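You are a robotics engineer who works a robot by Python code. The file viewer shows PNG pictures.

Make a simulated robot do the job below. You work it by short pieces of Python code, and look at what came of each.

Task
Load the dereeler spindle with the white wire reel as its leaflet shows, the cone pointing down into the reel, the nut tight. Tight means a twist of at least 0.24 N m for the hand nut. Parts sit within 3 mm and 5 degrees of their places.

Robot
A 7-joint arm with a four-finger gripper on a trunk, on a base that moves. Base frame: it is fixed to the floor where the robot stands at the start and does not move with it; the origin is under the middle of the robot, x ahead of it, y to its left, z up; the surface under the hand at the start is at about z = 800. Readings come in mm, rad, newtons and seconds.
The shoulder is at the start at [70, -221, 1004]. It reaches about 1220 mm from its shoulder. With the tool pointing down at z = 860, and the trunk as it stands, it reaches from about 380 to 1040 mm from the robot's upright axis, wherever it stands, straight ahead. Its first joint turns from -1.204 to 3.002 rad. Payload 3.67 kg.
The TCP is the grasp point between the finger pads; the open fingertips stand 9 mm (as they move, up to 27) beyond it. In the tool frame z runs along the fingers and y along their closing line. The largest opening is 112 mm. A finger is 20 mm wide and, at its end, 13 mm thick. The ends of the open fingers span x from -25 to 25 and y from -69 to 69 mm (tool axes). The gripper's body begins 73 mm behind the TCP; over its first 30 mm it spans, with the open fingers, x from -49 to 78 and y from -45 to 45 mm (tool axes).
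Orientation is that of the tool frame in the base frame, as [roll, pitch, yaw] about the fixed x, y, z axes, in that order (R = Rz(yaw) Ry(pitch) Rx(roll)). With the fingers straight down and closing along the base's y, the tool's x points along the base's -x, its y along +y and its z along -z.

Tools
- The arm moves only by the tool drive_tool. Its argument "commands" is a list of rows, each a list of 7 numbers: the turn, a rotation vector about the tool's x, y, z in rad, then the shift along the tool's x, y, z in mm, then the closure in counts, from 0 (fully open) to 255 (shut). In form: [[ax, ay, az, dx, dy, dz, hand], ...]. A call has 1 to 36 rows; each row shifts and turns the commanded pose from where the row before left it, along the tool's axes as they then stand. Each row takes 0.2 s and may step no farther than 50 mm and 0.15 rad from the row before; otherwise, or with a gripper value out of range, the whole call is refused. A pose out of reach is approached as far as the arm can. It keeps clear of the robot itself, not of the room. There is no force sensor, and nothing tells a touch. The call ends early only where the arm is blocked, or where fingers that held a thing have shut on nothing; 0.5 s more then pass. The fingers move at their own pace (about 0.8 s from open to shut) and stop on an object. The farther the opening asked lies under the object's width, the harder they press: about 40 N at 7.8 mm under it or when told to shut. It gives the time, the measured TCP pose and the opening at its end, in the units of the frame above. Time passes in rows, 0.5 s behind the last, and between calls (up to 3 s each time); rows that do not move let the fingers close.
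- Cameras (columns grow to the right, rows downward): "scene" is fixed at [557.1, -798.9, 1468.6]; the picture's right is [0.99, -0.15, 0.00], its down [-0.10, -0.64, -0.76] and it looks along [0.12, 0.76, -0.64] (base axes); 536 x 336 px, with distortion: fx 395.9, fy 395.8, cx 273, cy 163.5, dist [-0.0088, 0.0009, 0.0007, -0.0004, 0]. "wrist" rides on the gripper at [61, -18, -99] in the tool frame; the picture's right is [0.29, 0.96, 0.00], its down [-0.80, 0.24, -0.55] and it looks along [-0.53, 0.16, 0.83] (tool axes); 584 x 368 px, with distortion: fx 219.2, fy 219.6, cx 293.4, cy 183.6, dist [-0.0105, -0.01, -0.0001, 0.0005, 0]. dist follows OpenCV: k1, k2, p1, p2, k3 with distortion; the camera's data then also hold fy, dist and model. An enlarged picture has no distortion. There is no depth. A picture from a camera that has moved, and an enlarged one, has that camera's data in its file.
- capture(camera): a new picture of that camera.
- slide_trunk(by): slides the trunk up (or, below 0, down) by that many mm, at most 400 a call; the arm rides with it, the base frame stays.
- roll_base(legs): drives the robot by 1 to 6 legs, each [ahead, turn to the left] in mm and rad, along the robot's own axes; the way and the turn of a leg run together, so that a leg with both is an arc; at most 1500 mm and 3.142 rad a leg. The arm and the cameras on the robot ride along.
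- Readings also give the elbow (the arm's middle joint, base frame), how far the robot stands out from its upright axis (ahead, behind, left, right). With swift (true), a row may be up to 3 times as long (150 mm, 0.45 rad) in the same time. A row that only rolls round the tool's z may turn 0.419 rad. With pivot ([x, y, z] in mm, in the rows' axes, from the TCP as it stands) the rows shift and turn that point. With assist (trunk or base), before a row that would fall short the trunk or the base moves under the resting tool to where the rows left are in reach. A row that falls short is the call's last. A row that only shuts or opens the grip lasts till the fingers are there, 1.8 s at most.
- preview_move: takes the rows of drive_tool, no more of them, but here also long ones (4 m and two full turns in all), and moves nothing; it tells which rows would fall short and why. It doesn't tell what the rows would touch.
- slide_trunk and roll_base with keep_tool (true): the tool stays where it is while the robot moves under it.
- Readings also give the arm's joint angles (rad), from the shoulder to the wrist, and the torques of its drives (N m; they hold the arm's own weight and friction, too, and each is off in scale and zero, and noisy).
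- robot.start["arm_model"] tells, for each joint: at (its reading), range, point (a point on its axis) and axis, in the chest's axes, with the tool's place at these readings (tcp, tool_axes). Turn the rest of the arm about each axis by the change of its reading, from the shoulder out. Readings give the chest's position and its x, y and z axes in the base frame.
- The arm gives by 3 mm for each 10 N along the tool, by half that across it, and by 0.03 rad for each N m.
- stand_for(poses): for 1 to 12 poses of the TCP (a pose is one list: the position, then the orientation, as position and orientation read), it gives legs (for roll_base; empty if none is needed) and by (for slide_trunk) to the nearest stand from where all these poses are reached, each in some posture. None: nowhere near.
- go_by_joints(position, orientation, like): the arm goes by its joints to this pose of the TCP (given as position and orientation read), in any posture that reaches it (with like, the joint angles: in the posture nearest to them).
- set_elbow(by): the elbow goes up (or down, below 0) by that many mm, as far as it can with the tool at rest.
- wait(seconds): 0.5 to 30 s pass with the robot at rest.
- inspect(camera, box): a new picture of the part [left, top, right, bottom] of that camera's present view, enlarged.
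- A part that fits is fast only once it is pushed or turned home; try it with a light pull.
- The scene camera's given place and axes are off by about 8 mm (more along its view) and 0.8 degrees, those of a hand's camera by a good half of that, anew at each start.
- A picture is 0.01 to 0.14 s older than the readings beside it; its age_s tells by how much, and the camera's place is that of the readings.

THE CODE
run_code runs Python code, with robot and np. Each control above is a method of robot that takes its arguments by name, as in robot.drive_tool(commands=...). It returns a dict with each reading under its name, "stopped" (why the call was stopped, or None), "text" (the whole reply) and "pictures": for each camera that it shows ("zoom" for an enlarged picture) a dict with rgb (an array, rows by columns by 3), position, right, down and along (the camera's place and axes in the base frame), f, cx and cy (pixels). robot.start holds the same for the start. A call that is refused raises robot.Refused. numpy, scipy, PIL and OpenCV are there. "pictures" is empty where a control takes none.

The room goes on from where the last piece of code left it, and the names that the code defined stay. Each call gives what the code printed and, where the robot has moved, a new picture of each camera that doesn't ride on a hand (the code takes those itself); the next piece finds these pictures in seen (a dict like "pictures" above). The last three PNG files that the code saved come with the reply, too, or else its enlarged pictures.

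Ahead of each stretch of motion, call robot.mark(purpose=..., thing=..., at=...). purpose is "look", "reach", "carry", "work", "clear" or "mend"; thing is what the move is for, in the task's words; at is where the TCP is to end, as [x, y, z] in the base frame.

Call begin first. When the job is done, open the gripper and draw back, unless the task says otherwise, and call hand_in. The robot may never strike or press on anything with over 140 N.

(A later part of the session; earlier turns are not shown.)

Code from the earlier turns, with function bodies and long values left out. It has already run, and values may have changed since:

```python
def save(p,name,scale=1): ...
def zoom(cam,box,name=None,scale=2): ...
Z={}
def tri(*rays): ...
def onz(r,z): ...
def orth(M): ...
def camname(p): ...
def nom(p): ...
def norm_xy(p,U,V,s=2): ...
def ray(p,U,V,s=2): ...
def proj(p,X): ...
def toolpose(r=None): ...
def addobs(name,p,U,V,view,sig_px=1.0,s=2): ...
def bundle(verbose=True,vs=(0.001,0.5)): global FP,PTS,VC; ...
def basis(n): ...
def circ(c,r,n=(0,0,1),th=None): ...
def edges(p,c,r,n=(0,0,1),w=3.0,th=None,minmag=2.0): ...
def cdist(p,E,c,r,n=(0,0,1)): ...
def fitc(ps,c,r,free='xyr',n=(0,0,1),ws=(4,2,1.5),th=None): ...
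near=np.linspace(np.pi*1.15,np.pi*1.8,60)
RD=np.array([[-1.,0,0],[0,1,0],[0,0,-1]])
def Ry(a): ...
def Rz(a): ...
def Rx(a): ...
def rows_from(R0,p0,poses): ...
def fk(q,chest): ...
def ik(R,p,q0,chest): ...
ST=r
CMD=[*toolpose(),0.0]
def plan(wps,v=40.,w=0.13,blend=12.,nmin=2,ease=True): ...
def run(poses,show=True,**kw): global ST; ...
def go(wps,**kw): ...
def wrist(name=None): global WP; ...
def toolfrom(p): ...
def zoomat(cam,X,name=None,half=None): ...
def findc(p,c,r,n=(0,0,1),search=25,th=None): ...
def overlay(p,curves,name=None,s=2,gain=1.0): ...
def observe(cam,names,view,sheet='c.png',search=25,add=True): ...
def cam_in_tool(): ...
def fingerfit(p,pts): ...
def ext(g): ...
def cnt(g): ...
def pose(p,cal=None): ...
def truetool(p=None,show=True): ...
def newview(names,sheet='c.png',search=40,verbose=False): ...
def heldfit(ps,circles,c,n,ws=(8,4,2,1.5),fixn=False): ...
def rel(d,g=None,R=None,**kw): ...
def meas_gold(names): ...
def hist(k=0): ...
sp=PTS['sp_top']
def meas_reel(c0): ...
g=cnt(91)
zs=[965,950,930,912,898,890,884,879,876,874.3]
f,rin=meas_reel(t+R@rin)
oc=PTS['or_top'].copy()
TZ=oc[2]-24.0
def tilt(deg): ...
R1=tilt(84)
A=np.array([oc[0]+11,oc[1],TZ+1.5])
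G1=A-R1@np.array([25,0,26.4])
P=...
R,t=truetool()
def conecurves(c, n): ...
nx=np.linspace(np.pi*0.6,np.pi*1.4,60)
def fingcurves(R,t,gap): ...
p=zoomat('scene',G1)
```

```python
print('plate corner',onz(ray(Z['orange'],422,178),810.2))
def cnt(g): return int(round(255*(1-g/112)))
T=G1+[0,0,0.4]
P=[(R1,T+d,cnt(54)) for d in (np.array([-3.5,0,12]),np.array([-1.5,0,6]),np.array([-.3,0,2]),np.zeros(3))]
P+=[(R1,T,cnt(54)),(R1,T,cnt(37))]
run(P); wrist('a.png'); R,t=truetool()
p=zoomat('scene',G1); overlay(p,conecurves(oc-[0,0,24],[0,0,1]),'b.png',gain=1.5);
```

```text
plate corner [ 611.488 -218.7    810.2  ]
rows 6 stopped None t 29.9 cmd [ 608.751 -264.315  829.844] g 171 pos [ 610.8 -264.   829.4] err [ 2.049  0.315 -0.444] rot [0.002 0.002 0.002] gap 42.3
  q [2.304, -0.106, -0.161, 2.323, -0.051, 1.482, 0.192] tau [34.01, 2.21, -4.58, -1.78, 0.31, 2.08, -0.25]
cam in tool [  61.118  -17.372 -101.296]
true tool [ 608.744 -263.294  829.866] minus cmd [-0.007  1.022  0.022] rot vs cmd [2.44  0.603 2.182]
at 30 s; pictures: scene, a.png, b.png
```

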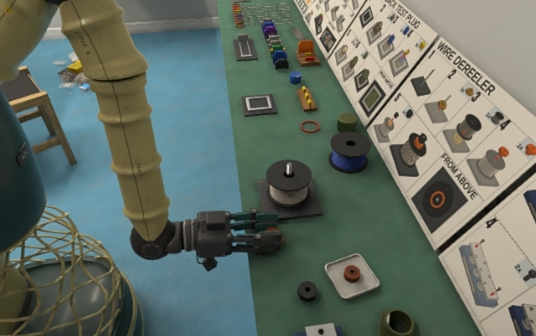

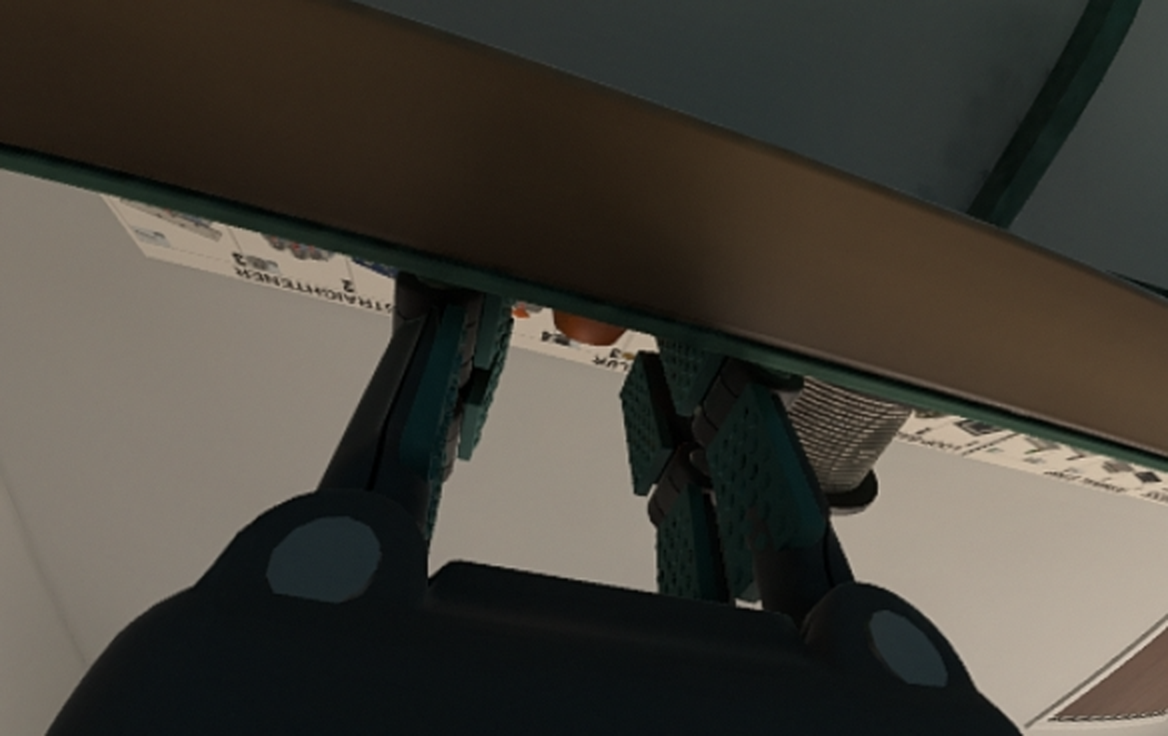

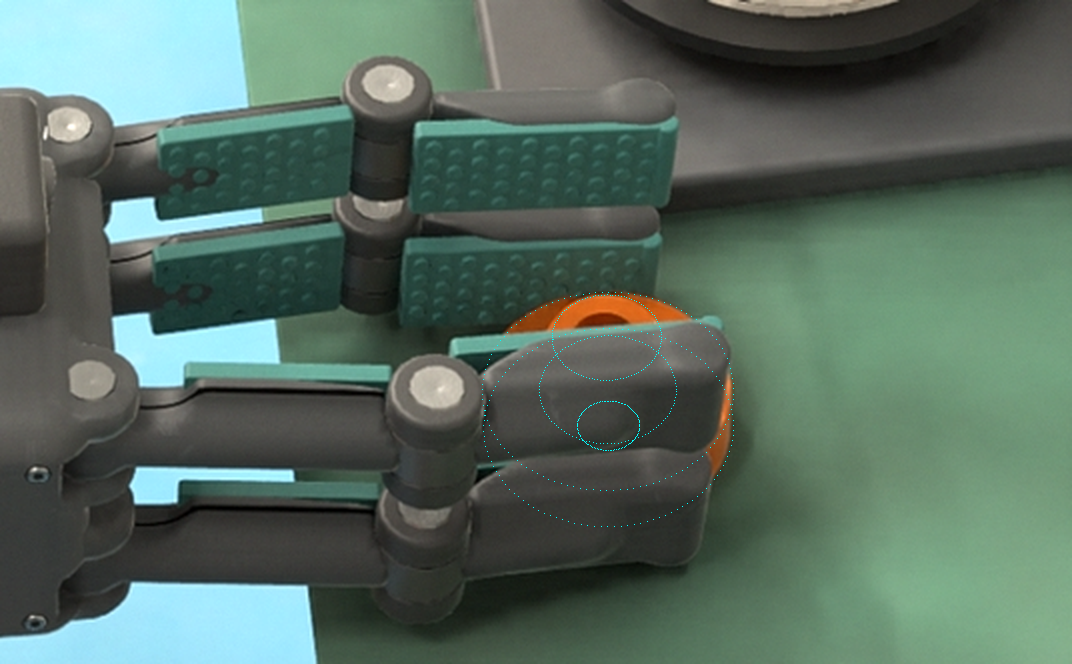

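```python
cin=R1.T@(oc-[0,0,24]-(T+[0,0,-0.2])); nin=R1.T@np.array([0,0,1.]); print(cin,nin)
R2=tilt(-6); FC=np.array([615,-288,TZ+22.05]); T2=FC-R2@cin; print(T2)
robot.mark(purpose='carry',thing='orange cone, a quarter turn onto its rim',at=[float(v) for v in T2])
g=CMD[2]
P=plan([(tilt(80),T+[-2,-2,16],g),(tilt(40),[612,-278,862],g),(R2,T2+[0,0,12],g),(R2,T2+[0,0,4],g)],v=10,w=0.14,blend=3)
for R,p,_ in P:
    low=min((np.vstack(conecurves(p+R@cin,R@nin)+fingcurves(R,p,43)))[:,2]); print(round(low-TZ,1),end=' ')
run(P); wrist('a.png'); R,t=truetool()
c0=t+R@cin; n0=R@nin
pw=zoomat('wrist',c0,half=60); overlay(pw,conecurves(c0,n0),'b.png',gain=1.5)
ps_=zoomat('scene',c0); overlay(ps_,conecurves(c0,n0),'c.png',gain=1.5);
```

```text
[27.841  0.    15.638] [-0.995  0.    -0.105]
[ 644.323 -288.     835.014]
3.5 10.0 13.2 12.6 12.7 13.6 15.2 15.1 12.7 11.2 10.5 10.6 11.4 7.8 4.0 rows 15 stopped None t 33.3 cmd [ 644.323 -288.     839.014] g 171 pos [ 645.9 -286.7  837.6] err [ 1.577  1.3   -1.414] rot [ 0.005 -0.001  0.002] gap 42.3
  q [2.44, 0.269, 0.136, 1.679, -0.377, -0.915, 0.197] tau [40.31, -6.35, 5.11, -10.3, 0.18, 0.18, -0.16]
cam in tool [  62.716  -19.304 -100.522]
true tool [ 644.325 -288.199  838.822] minus cmd [ 0.002 -0.199 -0.191] rot vs cmd [2.528 1.402 0.703]
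at 33 s; pictures: scene, a.png, b.png, c.png
```

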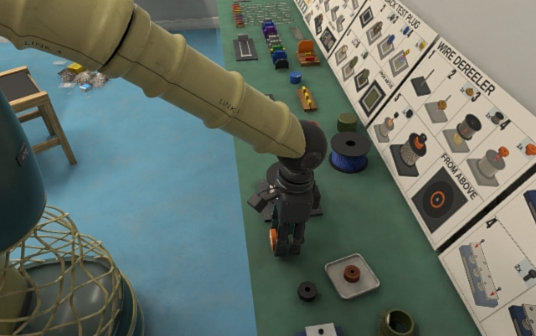

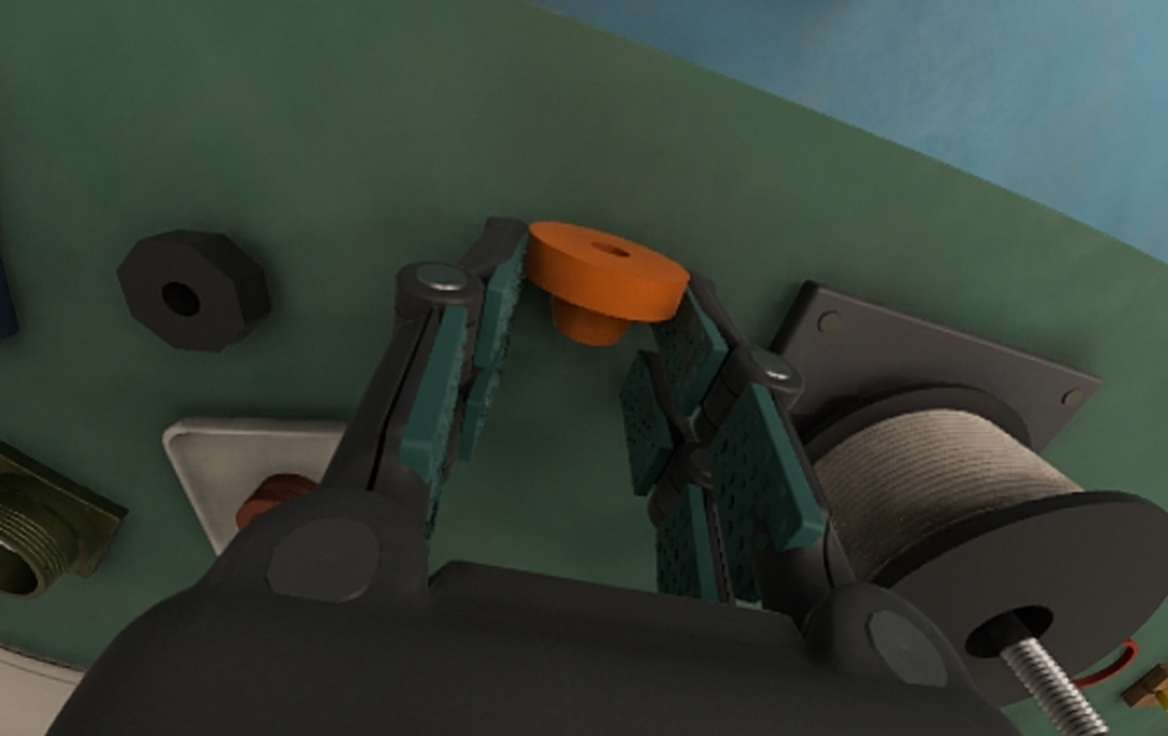

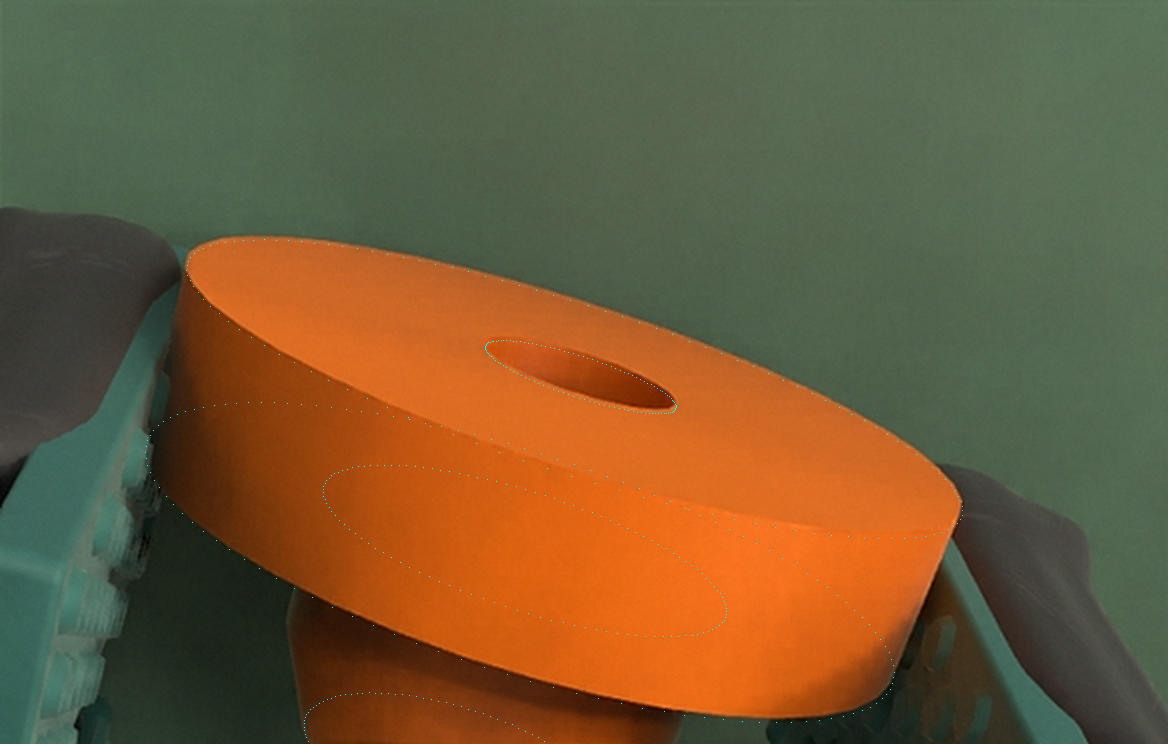

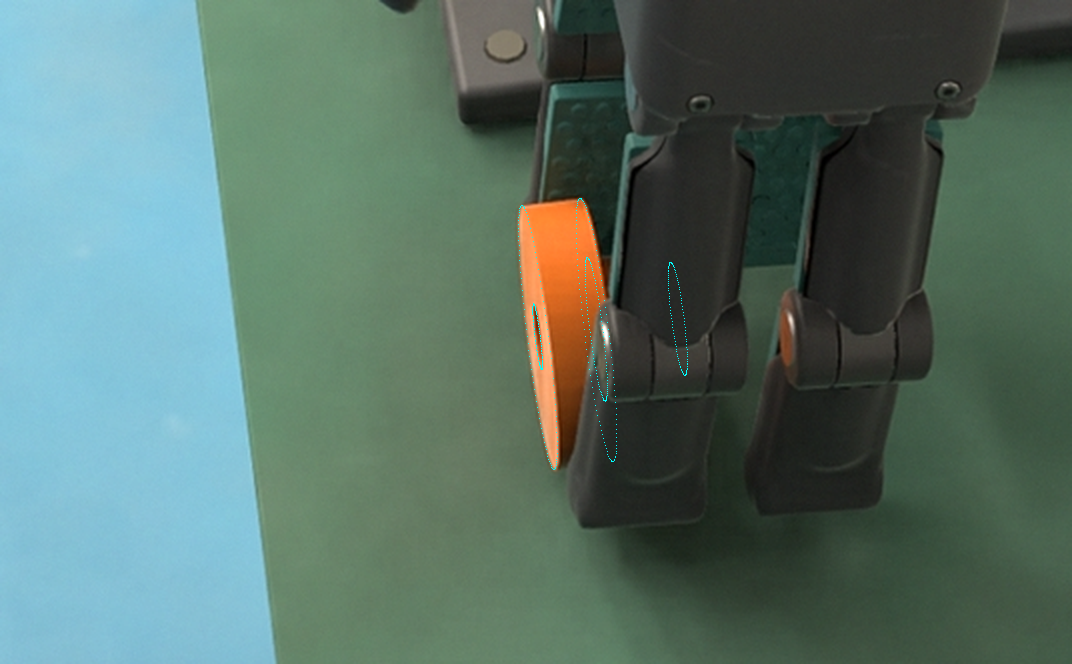

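```python
newview(['b1','b2','nut_top'],'a.png',search=30)
TZ=PTS['or_top'][2]-24
R,t=truetool(); c0=t+R@cin; n0=R@nin
f=heldfit([pw,ps_],[(0,22.05),(0,5.5)],c0,n0,ws=(3,2,1.5)); print(f,'rim above bench',f[0][2]-22.05-TZ, TZ)
print(fitc([Z['orange']],PTS['or_top']-[0,0,14],22,'xyr'),fitc([Z['orange']],PTS['or_top']-[0,0,24],22.05,'z',th=near))
```

```text
b1 (array([ 620.351, -208.369,  810.987,    3.442]), 0.23, 114) shift [-0.227  0.188  0.   ]
b2 (array([620.797, -97.973, 810.986,   3.447]), 0.17, 118) shift [-0.047  0.599  0.   ]
nut_top (array([ 663.785, -403.633,  820.312,    5.313]), 0.11, 120) shift [-0.516  0.003  0.   ]
true tool [ 644.559 -288.204  838.75 ] minus cmd [ 0.237 -0.204 -0.263] rot vs cmd [1.514 1.124 1.74 ]
true tool [ 644.559 -288.204  838.75 ] minus cmd [ 0.237 -0.204 -0.263] rot vs cmd [1.514 1.124 1.74 ]
(array([ 615.027, -288.35 ,  826.017]), array([1.   , 0.003, 0.   ]), 0.12, 458) rim above bench 3.613676891700152 800.3531500834172
(array([ 621.249, -264.281,  810.353,   22.054]), 0.05, 120) (array([ 621.285, -264.317,  800.465,   22.05 ]), 0.08, 60)
at 33 s; pictures: a.png
```

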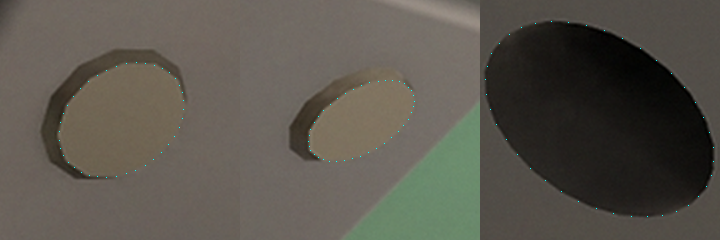

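```python
p0=CMD[1].copy(); Tn=p0-[0,0,3.9]
P=[(R2,p0-[0,0,2.2],g),(R2,p0-[0,0,3.4],g),(R2,Tn,g),(R2,Tn,g),(R2,Tn,cnt(45)),(R2,Tn,cnt(62))]
run(P); wrist('a.png'); R,t=truetool()
c0=f[0]-[0,0,3.6]; n0=f[1]
pw=zoomat('wrist',c0,half=60); ps_=zoomat('scene',c0); overlay(ps_,conecurves(c0,n0),'c.png',gain=1.5);
```

```text
rows 6 stopped None t 34.8 cmd [ 644.323 -288.     835.114] g 114 pos [ 645.6 -287.1  833.5] err [ 1.277  0.9   -1.614] rot [ 0.005 -0.002  0.002] gap 61.4
  q [2.436, 0.269, 0.136, 1.681, -0.377, -0.906, 0.197] tau [39.77, -5.79, 4.81, -10.75, 0.16, 0.06, -0.33]
cam in tool [  62.806  -18.699 -101.467]
true tool [ 644.086 -287.836  835.728] minus cmd [-0.236  0.164  0.615] rot vs cmd [ 3.251 -0.434  2.422]
at 35 s; pictures: scene, a.png, c.png
```

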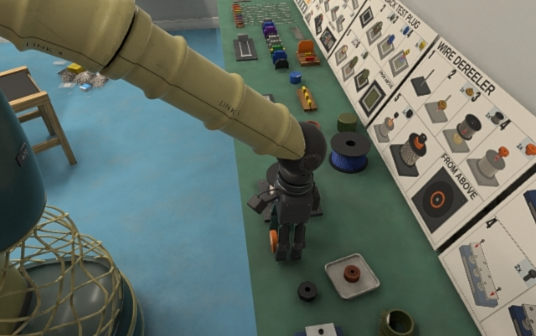

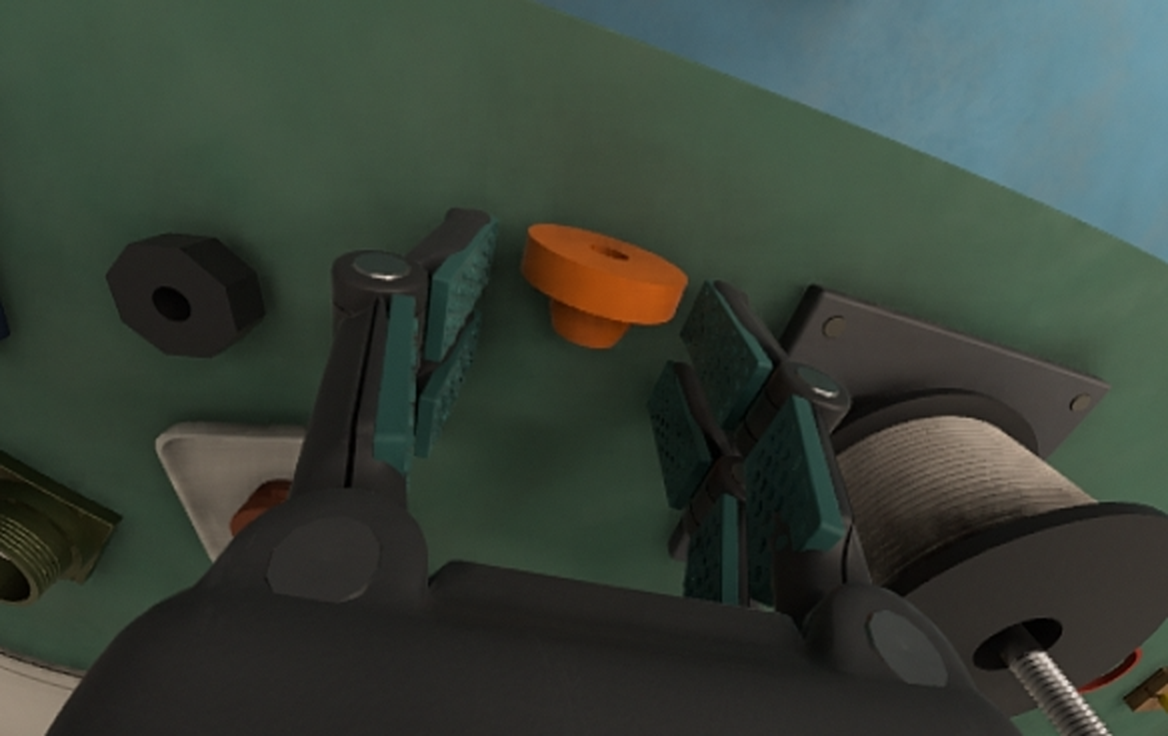

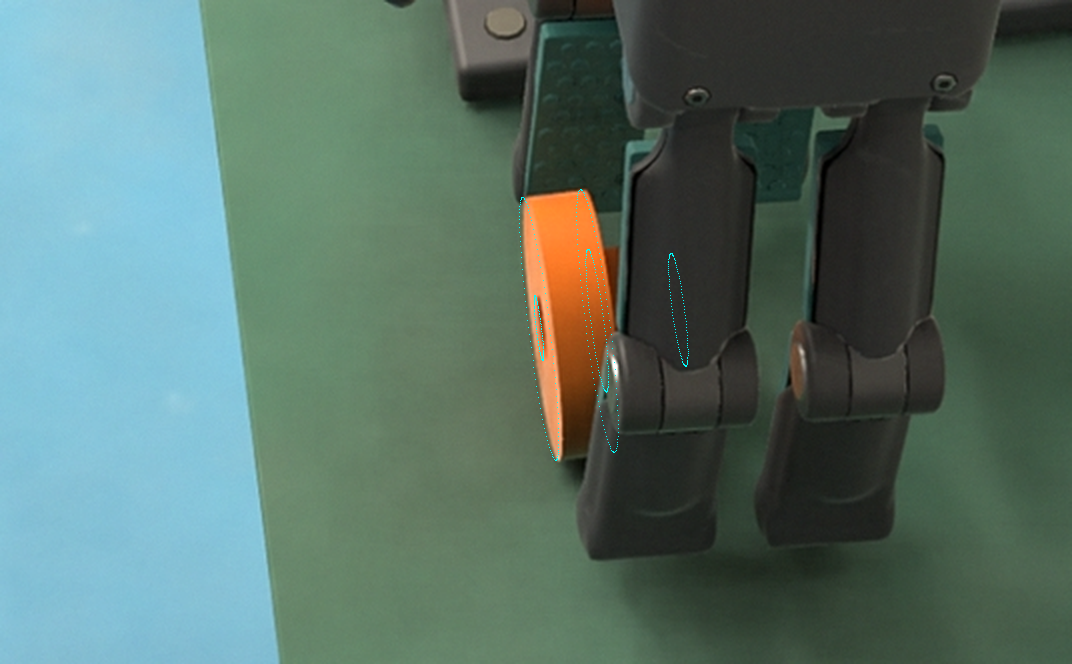

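```python
newview(['b1','b2','nut_top'],None,search=30)
f=heldfit([pw,ps_],[(0,22.05),(0,5.5)],c0,n0,ws=(6,3,2,1.5)); print(f); FC=f[0].copy()
R3=tilt(90); G3=FC+[9.5,0,0]-R3@np.array([14,0,26.2]); print(G3)
robot.mark(purpose='reach',thing='orange cone, from its flat side',at=[float(v) for v in G3])
g=CMD[2]; wps=[]
tip0=CMD[1]+R2@np.array([0,0,25.]); tip1=G3+R3@np.array([0,0,25.])
for s in np.linspace(0,1,7)[1:]:
    R=tilt(-6+96*s); tip=tip0+(tip1-tip0)*s+np.array([0,0,6*np.sin(np.pi*s)]); wps.append((R,tip-R@np.array([0,0,25.]),g))
P=plan(wps,v=20,w=0.14,blend=3)
for R,p,_ in P: print(round(min(np.vstack(fingcurves(R,p,61))[:,2])-TZ,1),end=' ')
print(robot.preview_move(commands=rows_from(CMD[0],CMD[1],P))['text'])
run(P); wrist('a.png'); R,t=truetool()
ps_=zoomat('scene',FC); overlay(ps_,conecurves(FC,f[1])+fingcurves(R,t,61.4),'c.png',gain=1.5);
```

```text
b1 (array([ 620.426, -207.677,  811.   ,    3.454]), 0.25, 117) shift [-0.066  0.881  0.   ]
b2 (array([620.69 , -97.039, 811.001,   3.459]), 0.17, 120) shift [-0.113  1.528  0.   ]
nut_top (array([ 664.207, -403.518,  820.369,    5.33 ]), 0.11, 120) shift [0.068 0.146 0.   ]
true tool [ 644.237 -288.147  835.317] minus cmd [-0.086 -0.147  0.204] rot vs cmd [ 2.355 -0.553  2.081]
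(array([ 615.632, -288.408,  822.321]), array([1.   , 0.001, 0.   ]), 0.14, 434)
[ 598.932 -288.408  836.321]
10.4 13.0 13.3 13.0 13.2 12.6 12.5 11.7 11.5 10.9 10.7 10.6 10.8 11.0 every row is in reach
rows 14 stopped None t 38.2 cmd [ 598.932 -288.408  836.321] g 114 pos [ 600.4 -286.8  835.3] err [ 1.468  1.608 -1.021] rot [0.002 0.002 0.001] gap 61.4
  q [2.264, -0.077, -0.202, 2.328, -0.072, 1.634, 0.202] tau [35.15, 0.92, -4.8, -1.65, 0.36, 2.19, -0.34]
cam in tool [  58.252  -18.22  -100.208]
true tool [ 599.676 -287.068  838.   ] minus cmd [0.744 1.34  1.679] rot vs cmd [ 2.237  4.427 -0.315]
at 38 s; pictures: scene, a.png, c.png
```

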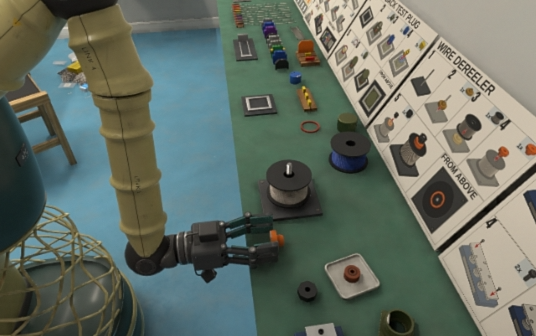

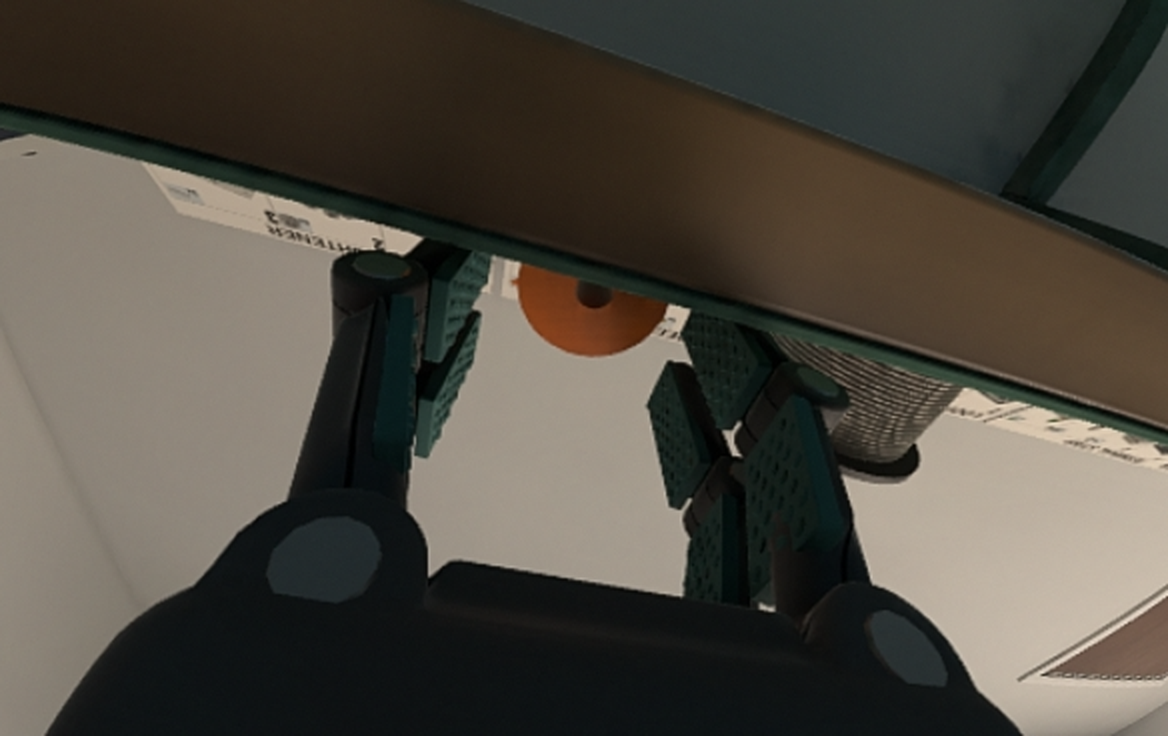

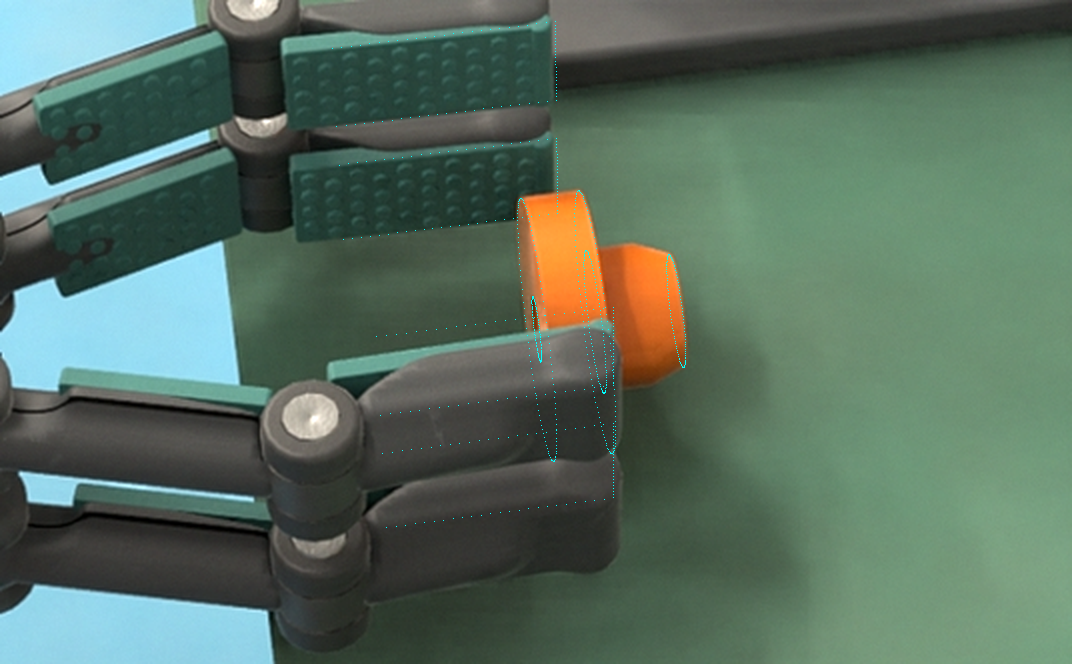

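```python
run([(R3,CMD[1].copy(),cnt(49)),(R3,CMD[1].copy(),cnt(37))])
assert 40<ST['finger_gap']<45
cin=R3.T@(FC-G3); nin=np.array([0,0,1.]); sp=PTS['sp_top']; g=CMD[2]
T4=sp+[0,0,24+7]-RD@cin+[-0.4,0,-0.4]; print(T4)
robot.mark(purpose='carry',thing='orange cone, pointing down into the reel',at=[float(T4[0]),float(T4[1]),903.])
P=plan([(tilt(85),G3+[0,0,22],g),(tilt(45),[635,-265,935],g),(tilt(8),[682,-175,966],g),(RD,T4+[0,0,8],g),(RD,T4,g)],v=20,w=0.14,blend=6)
P+= [P[-1]]
print(robot.preview_move(commands=rows_from(CMD[0],CMD[1],P))['text'])
run(P)
def meas_cone(names=('b1','b2','nut_top','f4')):
    global cin,nin
    wrist('a.png'); newview(list(names),None,search=30); R,t=truetool(show=False)
    c0=t+R@cin; n0=R@nin
    pw=zoomat('wrist',c0,half=66); ps_=zoomat('scene',c0-[0,0,15])
    f=heldfit([pw],[(0,22.05),(0,5.5)],c0,n0,ws=(10,5,3,2,1.5)); cin=R.T@(f[0]-t); nin=R.T@f[1]
    e=f[0]+24*f[1]-PTS['sp_top']; print(f,'in tool',cin,nin,'\ntip minus spindle top',e)
    overlay(pw,conecurves(f[0],f[1]),'b.png',gain=1.3); overlay(ps_,conecurves(f[0],f[1]),'c.png',gain=1.3); return e
e=meas_cone()
```

```text
rows 2 stopped None t 39.3 cmd [ 598.932 -288.408  836.321] g 171 pos [ 600.3 -286.6  834.9] err [ 1.368  1.808 -1.421] rot [0.002 0.001 0.001] gap 42.6
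  q [2.262, -0.075, -0.201, 2.328, -0.072, 1.635, 0.202] tau [35.02, 0.68, -4.33, -1.66, 0.41, 1.97, -0.33]
[ 689.174 -153.678  953.73 ]
every row is in reach
rows 16 stopped None t 42.6 cmd [ 689.174 -153.678  953.73 ] g 171 pos [ 690.3 -153.7  956.1] err [ 1.126 -0.022  2.37 ] rot [ 0.003  0.005 -0.001] gap 42.6
  q [2.51, 0.131, 0.281, 1.559, -0.312, -1.019, 0.325] tau [40.44, -0.31, 4.12, -12.97, 0.07, 0.27, -0.28]
cam in tool [ 61.785 -17.68  -98.938]
b1 (array([ 620.784, -207.446,  811.127,    3.448]), 0.18, 120) shift [0.318 1.034 0.   ]
b2 (array([620.924, -97.607, 811.127,   3.434]), 0.18, 120) shift [0.139 0.933 0.   ]
nut_top (array([ 664.608, -402.123,  820.467,    5.294]), 0.07, 120) shift [0.537 1.396 0.   ]
f4 (array([698.62 , 210.937, 806.63 ,   3.433]), 0.09, 117) shift [-0.164  1.472  0.   ]
true tool [ 689.309 -154.23   955.67 ] minus cmd [ 0.135 -0.551  1.941] rot vs cmd [ 0.009  7.977 -0.789]
(array([ 674.214, -154.351,  938.412]), array([-0.006,  0.   , -1.   ]), 0.2, 224) in tool [14.957 -0.133 17.378] [-0.002  0.     1.   ] 
tip minus spindle top [-1.505 -0.75   7.982]
at 43 s; pictures: scene, a.png, b.png, c.png
```

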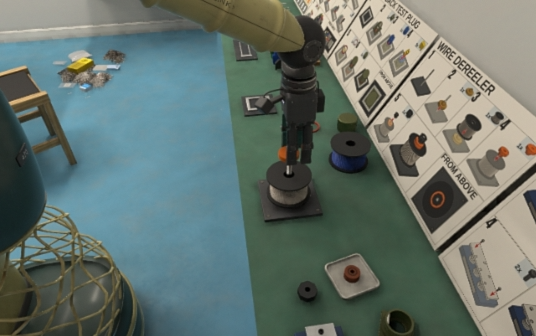

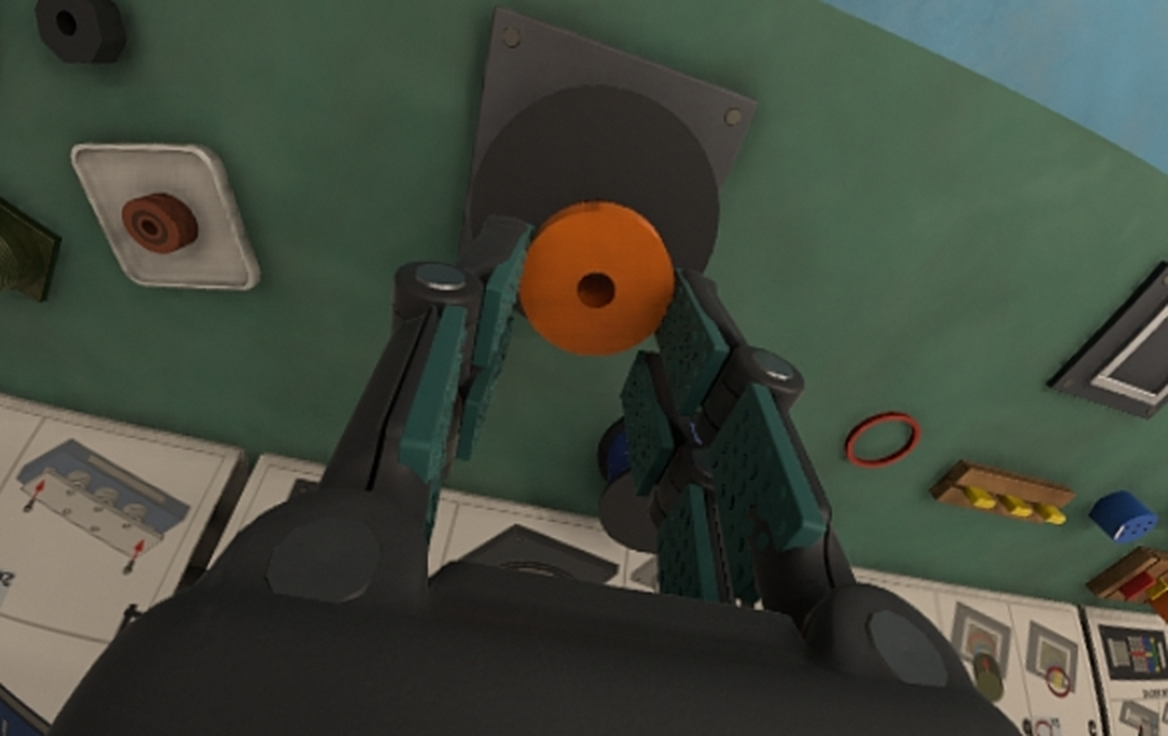

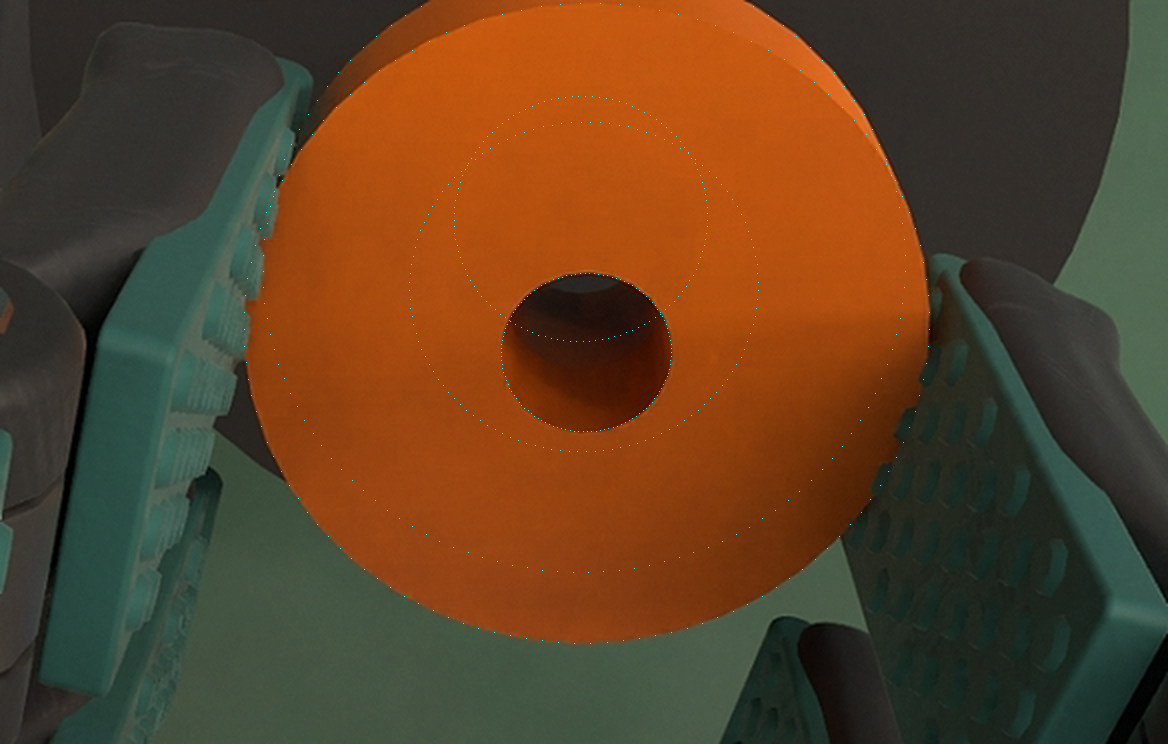

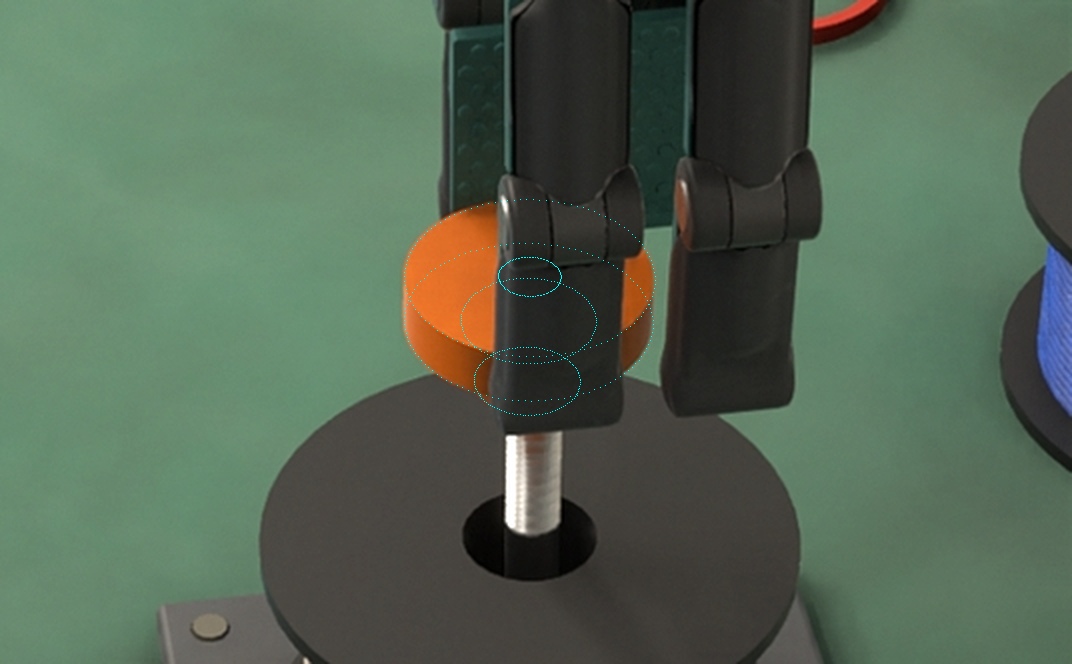

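```python
p0=CMD[1].copy(); d=np.array([1.1,0.4,0])
run([(RD,p0+d*a-[0,0,z],g) for a,z in ((0.7,2),(1,4.5),(1,6.3),(1,7))]); e=meas_cone()
```

```text
rows 4 stopped None t 43.7 cmd [ 690.274 -153.278  946.73 ] g 171 pos [ 691.7 -152.8  945.5] err [ 1.426  0.478 -1.23 ] rot [ 0.003  0.004 -0.001] gap 42.6
  q [2.501, 0.127, 0.278, 1.56, -0.314, -1.005, 0.326] tau [40.44, 0.05, 4.41, -12.74, 0.02, 0.36, -0.31]
cam in tool [  61.893  -17.975 -100.9  ]
b1 (array([ 621.275, -208.379,  811.145,    3.443]), 0.21, 120) shift [0.788 0.019 0.   ]
b2 (array([621.487, -98.62 , 811.146,   3.432]), 0.19, 120) shift [ 0.695 -0.138  0.   ]
nut_top (array([ 665.006, -403.014,  820.503,    5.292]), 0.06, 120) shift [0.9   0.404 0.   ]
f4 (array([699.108, 209.748, 806.583,   3.428]), 0.12, 118) shift [0.333 0.213 0.   ]
true tool [ 690.597 -152.696  947.276] minus cmd [0.323 0.583 0.546] rot vs cmd [ 0.702  4.789 -0.779]
(array([ 675.547, -152.805,  930.001]), array([-0.004,  0.002, -1.   ]), 0.19, 229) in tool [14.967 -0.133 17.347] [-0.001  0.001  1.   ] 
tip minus spindle top [-0.159  0.832 -0.421]
at 44 s; pictures: scene, a.png, b.png, c.png
```

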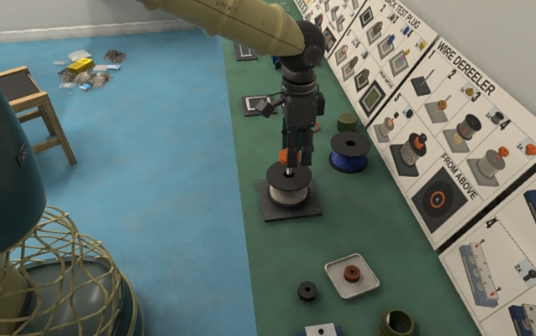

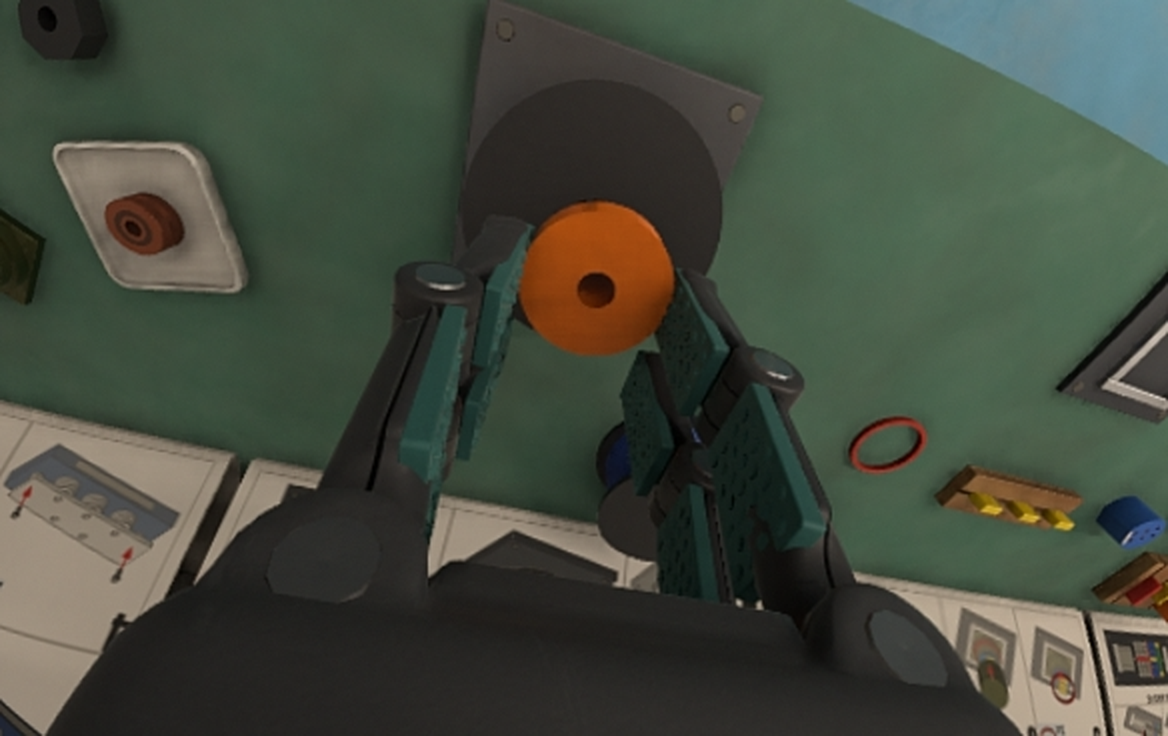

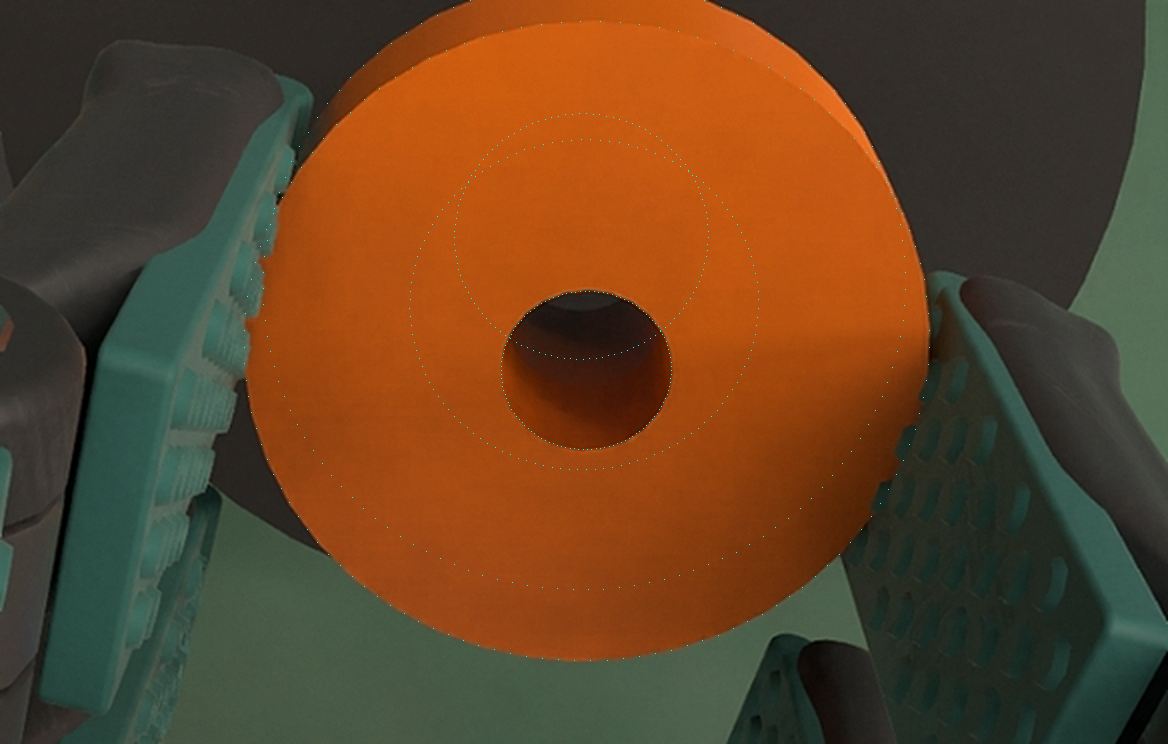

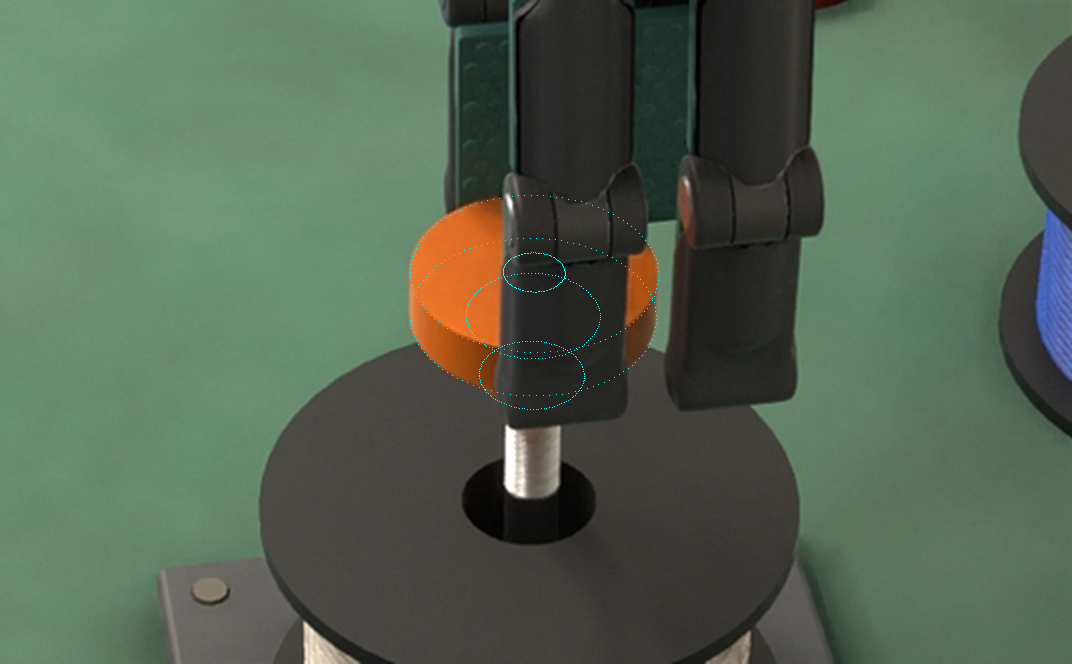

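```python
p0=CMD[1]+[0,-0.6,0]
run([(RD,p0-[0,0,z],g) for z in (0.6,1.8,3.5,5.5,7.5)]); e=meas_cone(('b1','b2','f4'))
```

```text
rows 5 stopped None t 45.0 cmd [ 690.274 -153.878  939.23 ] g 171 pos [ 690.8 -152.7  938.5] err [ 0.526  1.178 -0.73 ] rot [ 0.003  0.004 -0.001] gap 42.6
  q [2.494, 0.127, 0.276, 1.567, -0.314, -0.991, 0.326] tau [40.56, 1.02, 4.31, -13.05, -0.03, 0.42, -0.23]
cam in tool [  61.389  -18.577 -100.004]
b1 (array([ 620.877, -208.374,  811.131,    3.442]), 0.2, 120) shift [0.35  0.029 0.   ]
b2 (array([621.197, -98.564, 811.131,   3.434]), 0.19, 120) shift [ 0.369 -0.082  0.   ]
f4 (array([699.041, 208.989, 806.635,   3.42 ]), 0.1, 117) shift [ 0.268 -0.529  0.   ]
true tool [ 690.382 -153.454  939.361] minus cmd [0.108 0.424 0.131] rot vs cmd [ 0.613  4.009 -0.815]
(array([ 675.339, -153.567,  922.084]), array([-0.002,  0.002, -1.   ]), 0.21, 227) in tool [14.974 -0.136 17.337] [-0.002  0.001  1.   ] 
tip minus spindle top [-0.355  0.077 -8.33 ]
at 45 s; pictures: scene, a.png, b.png, c.png
```

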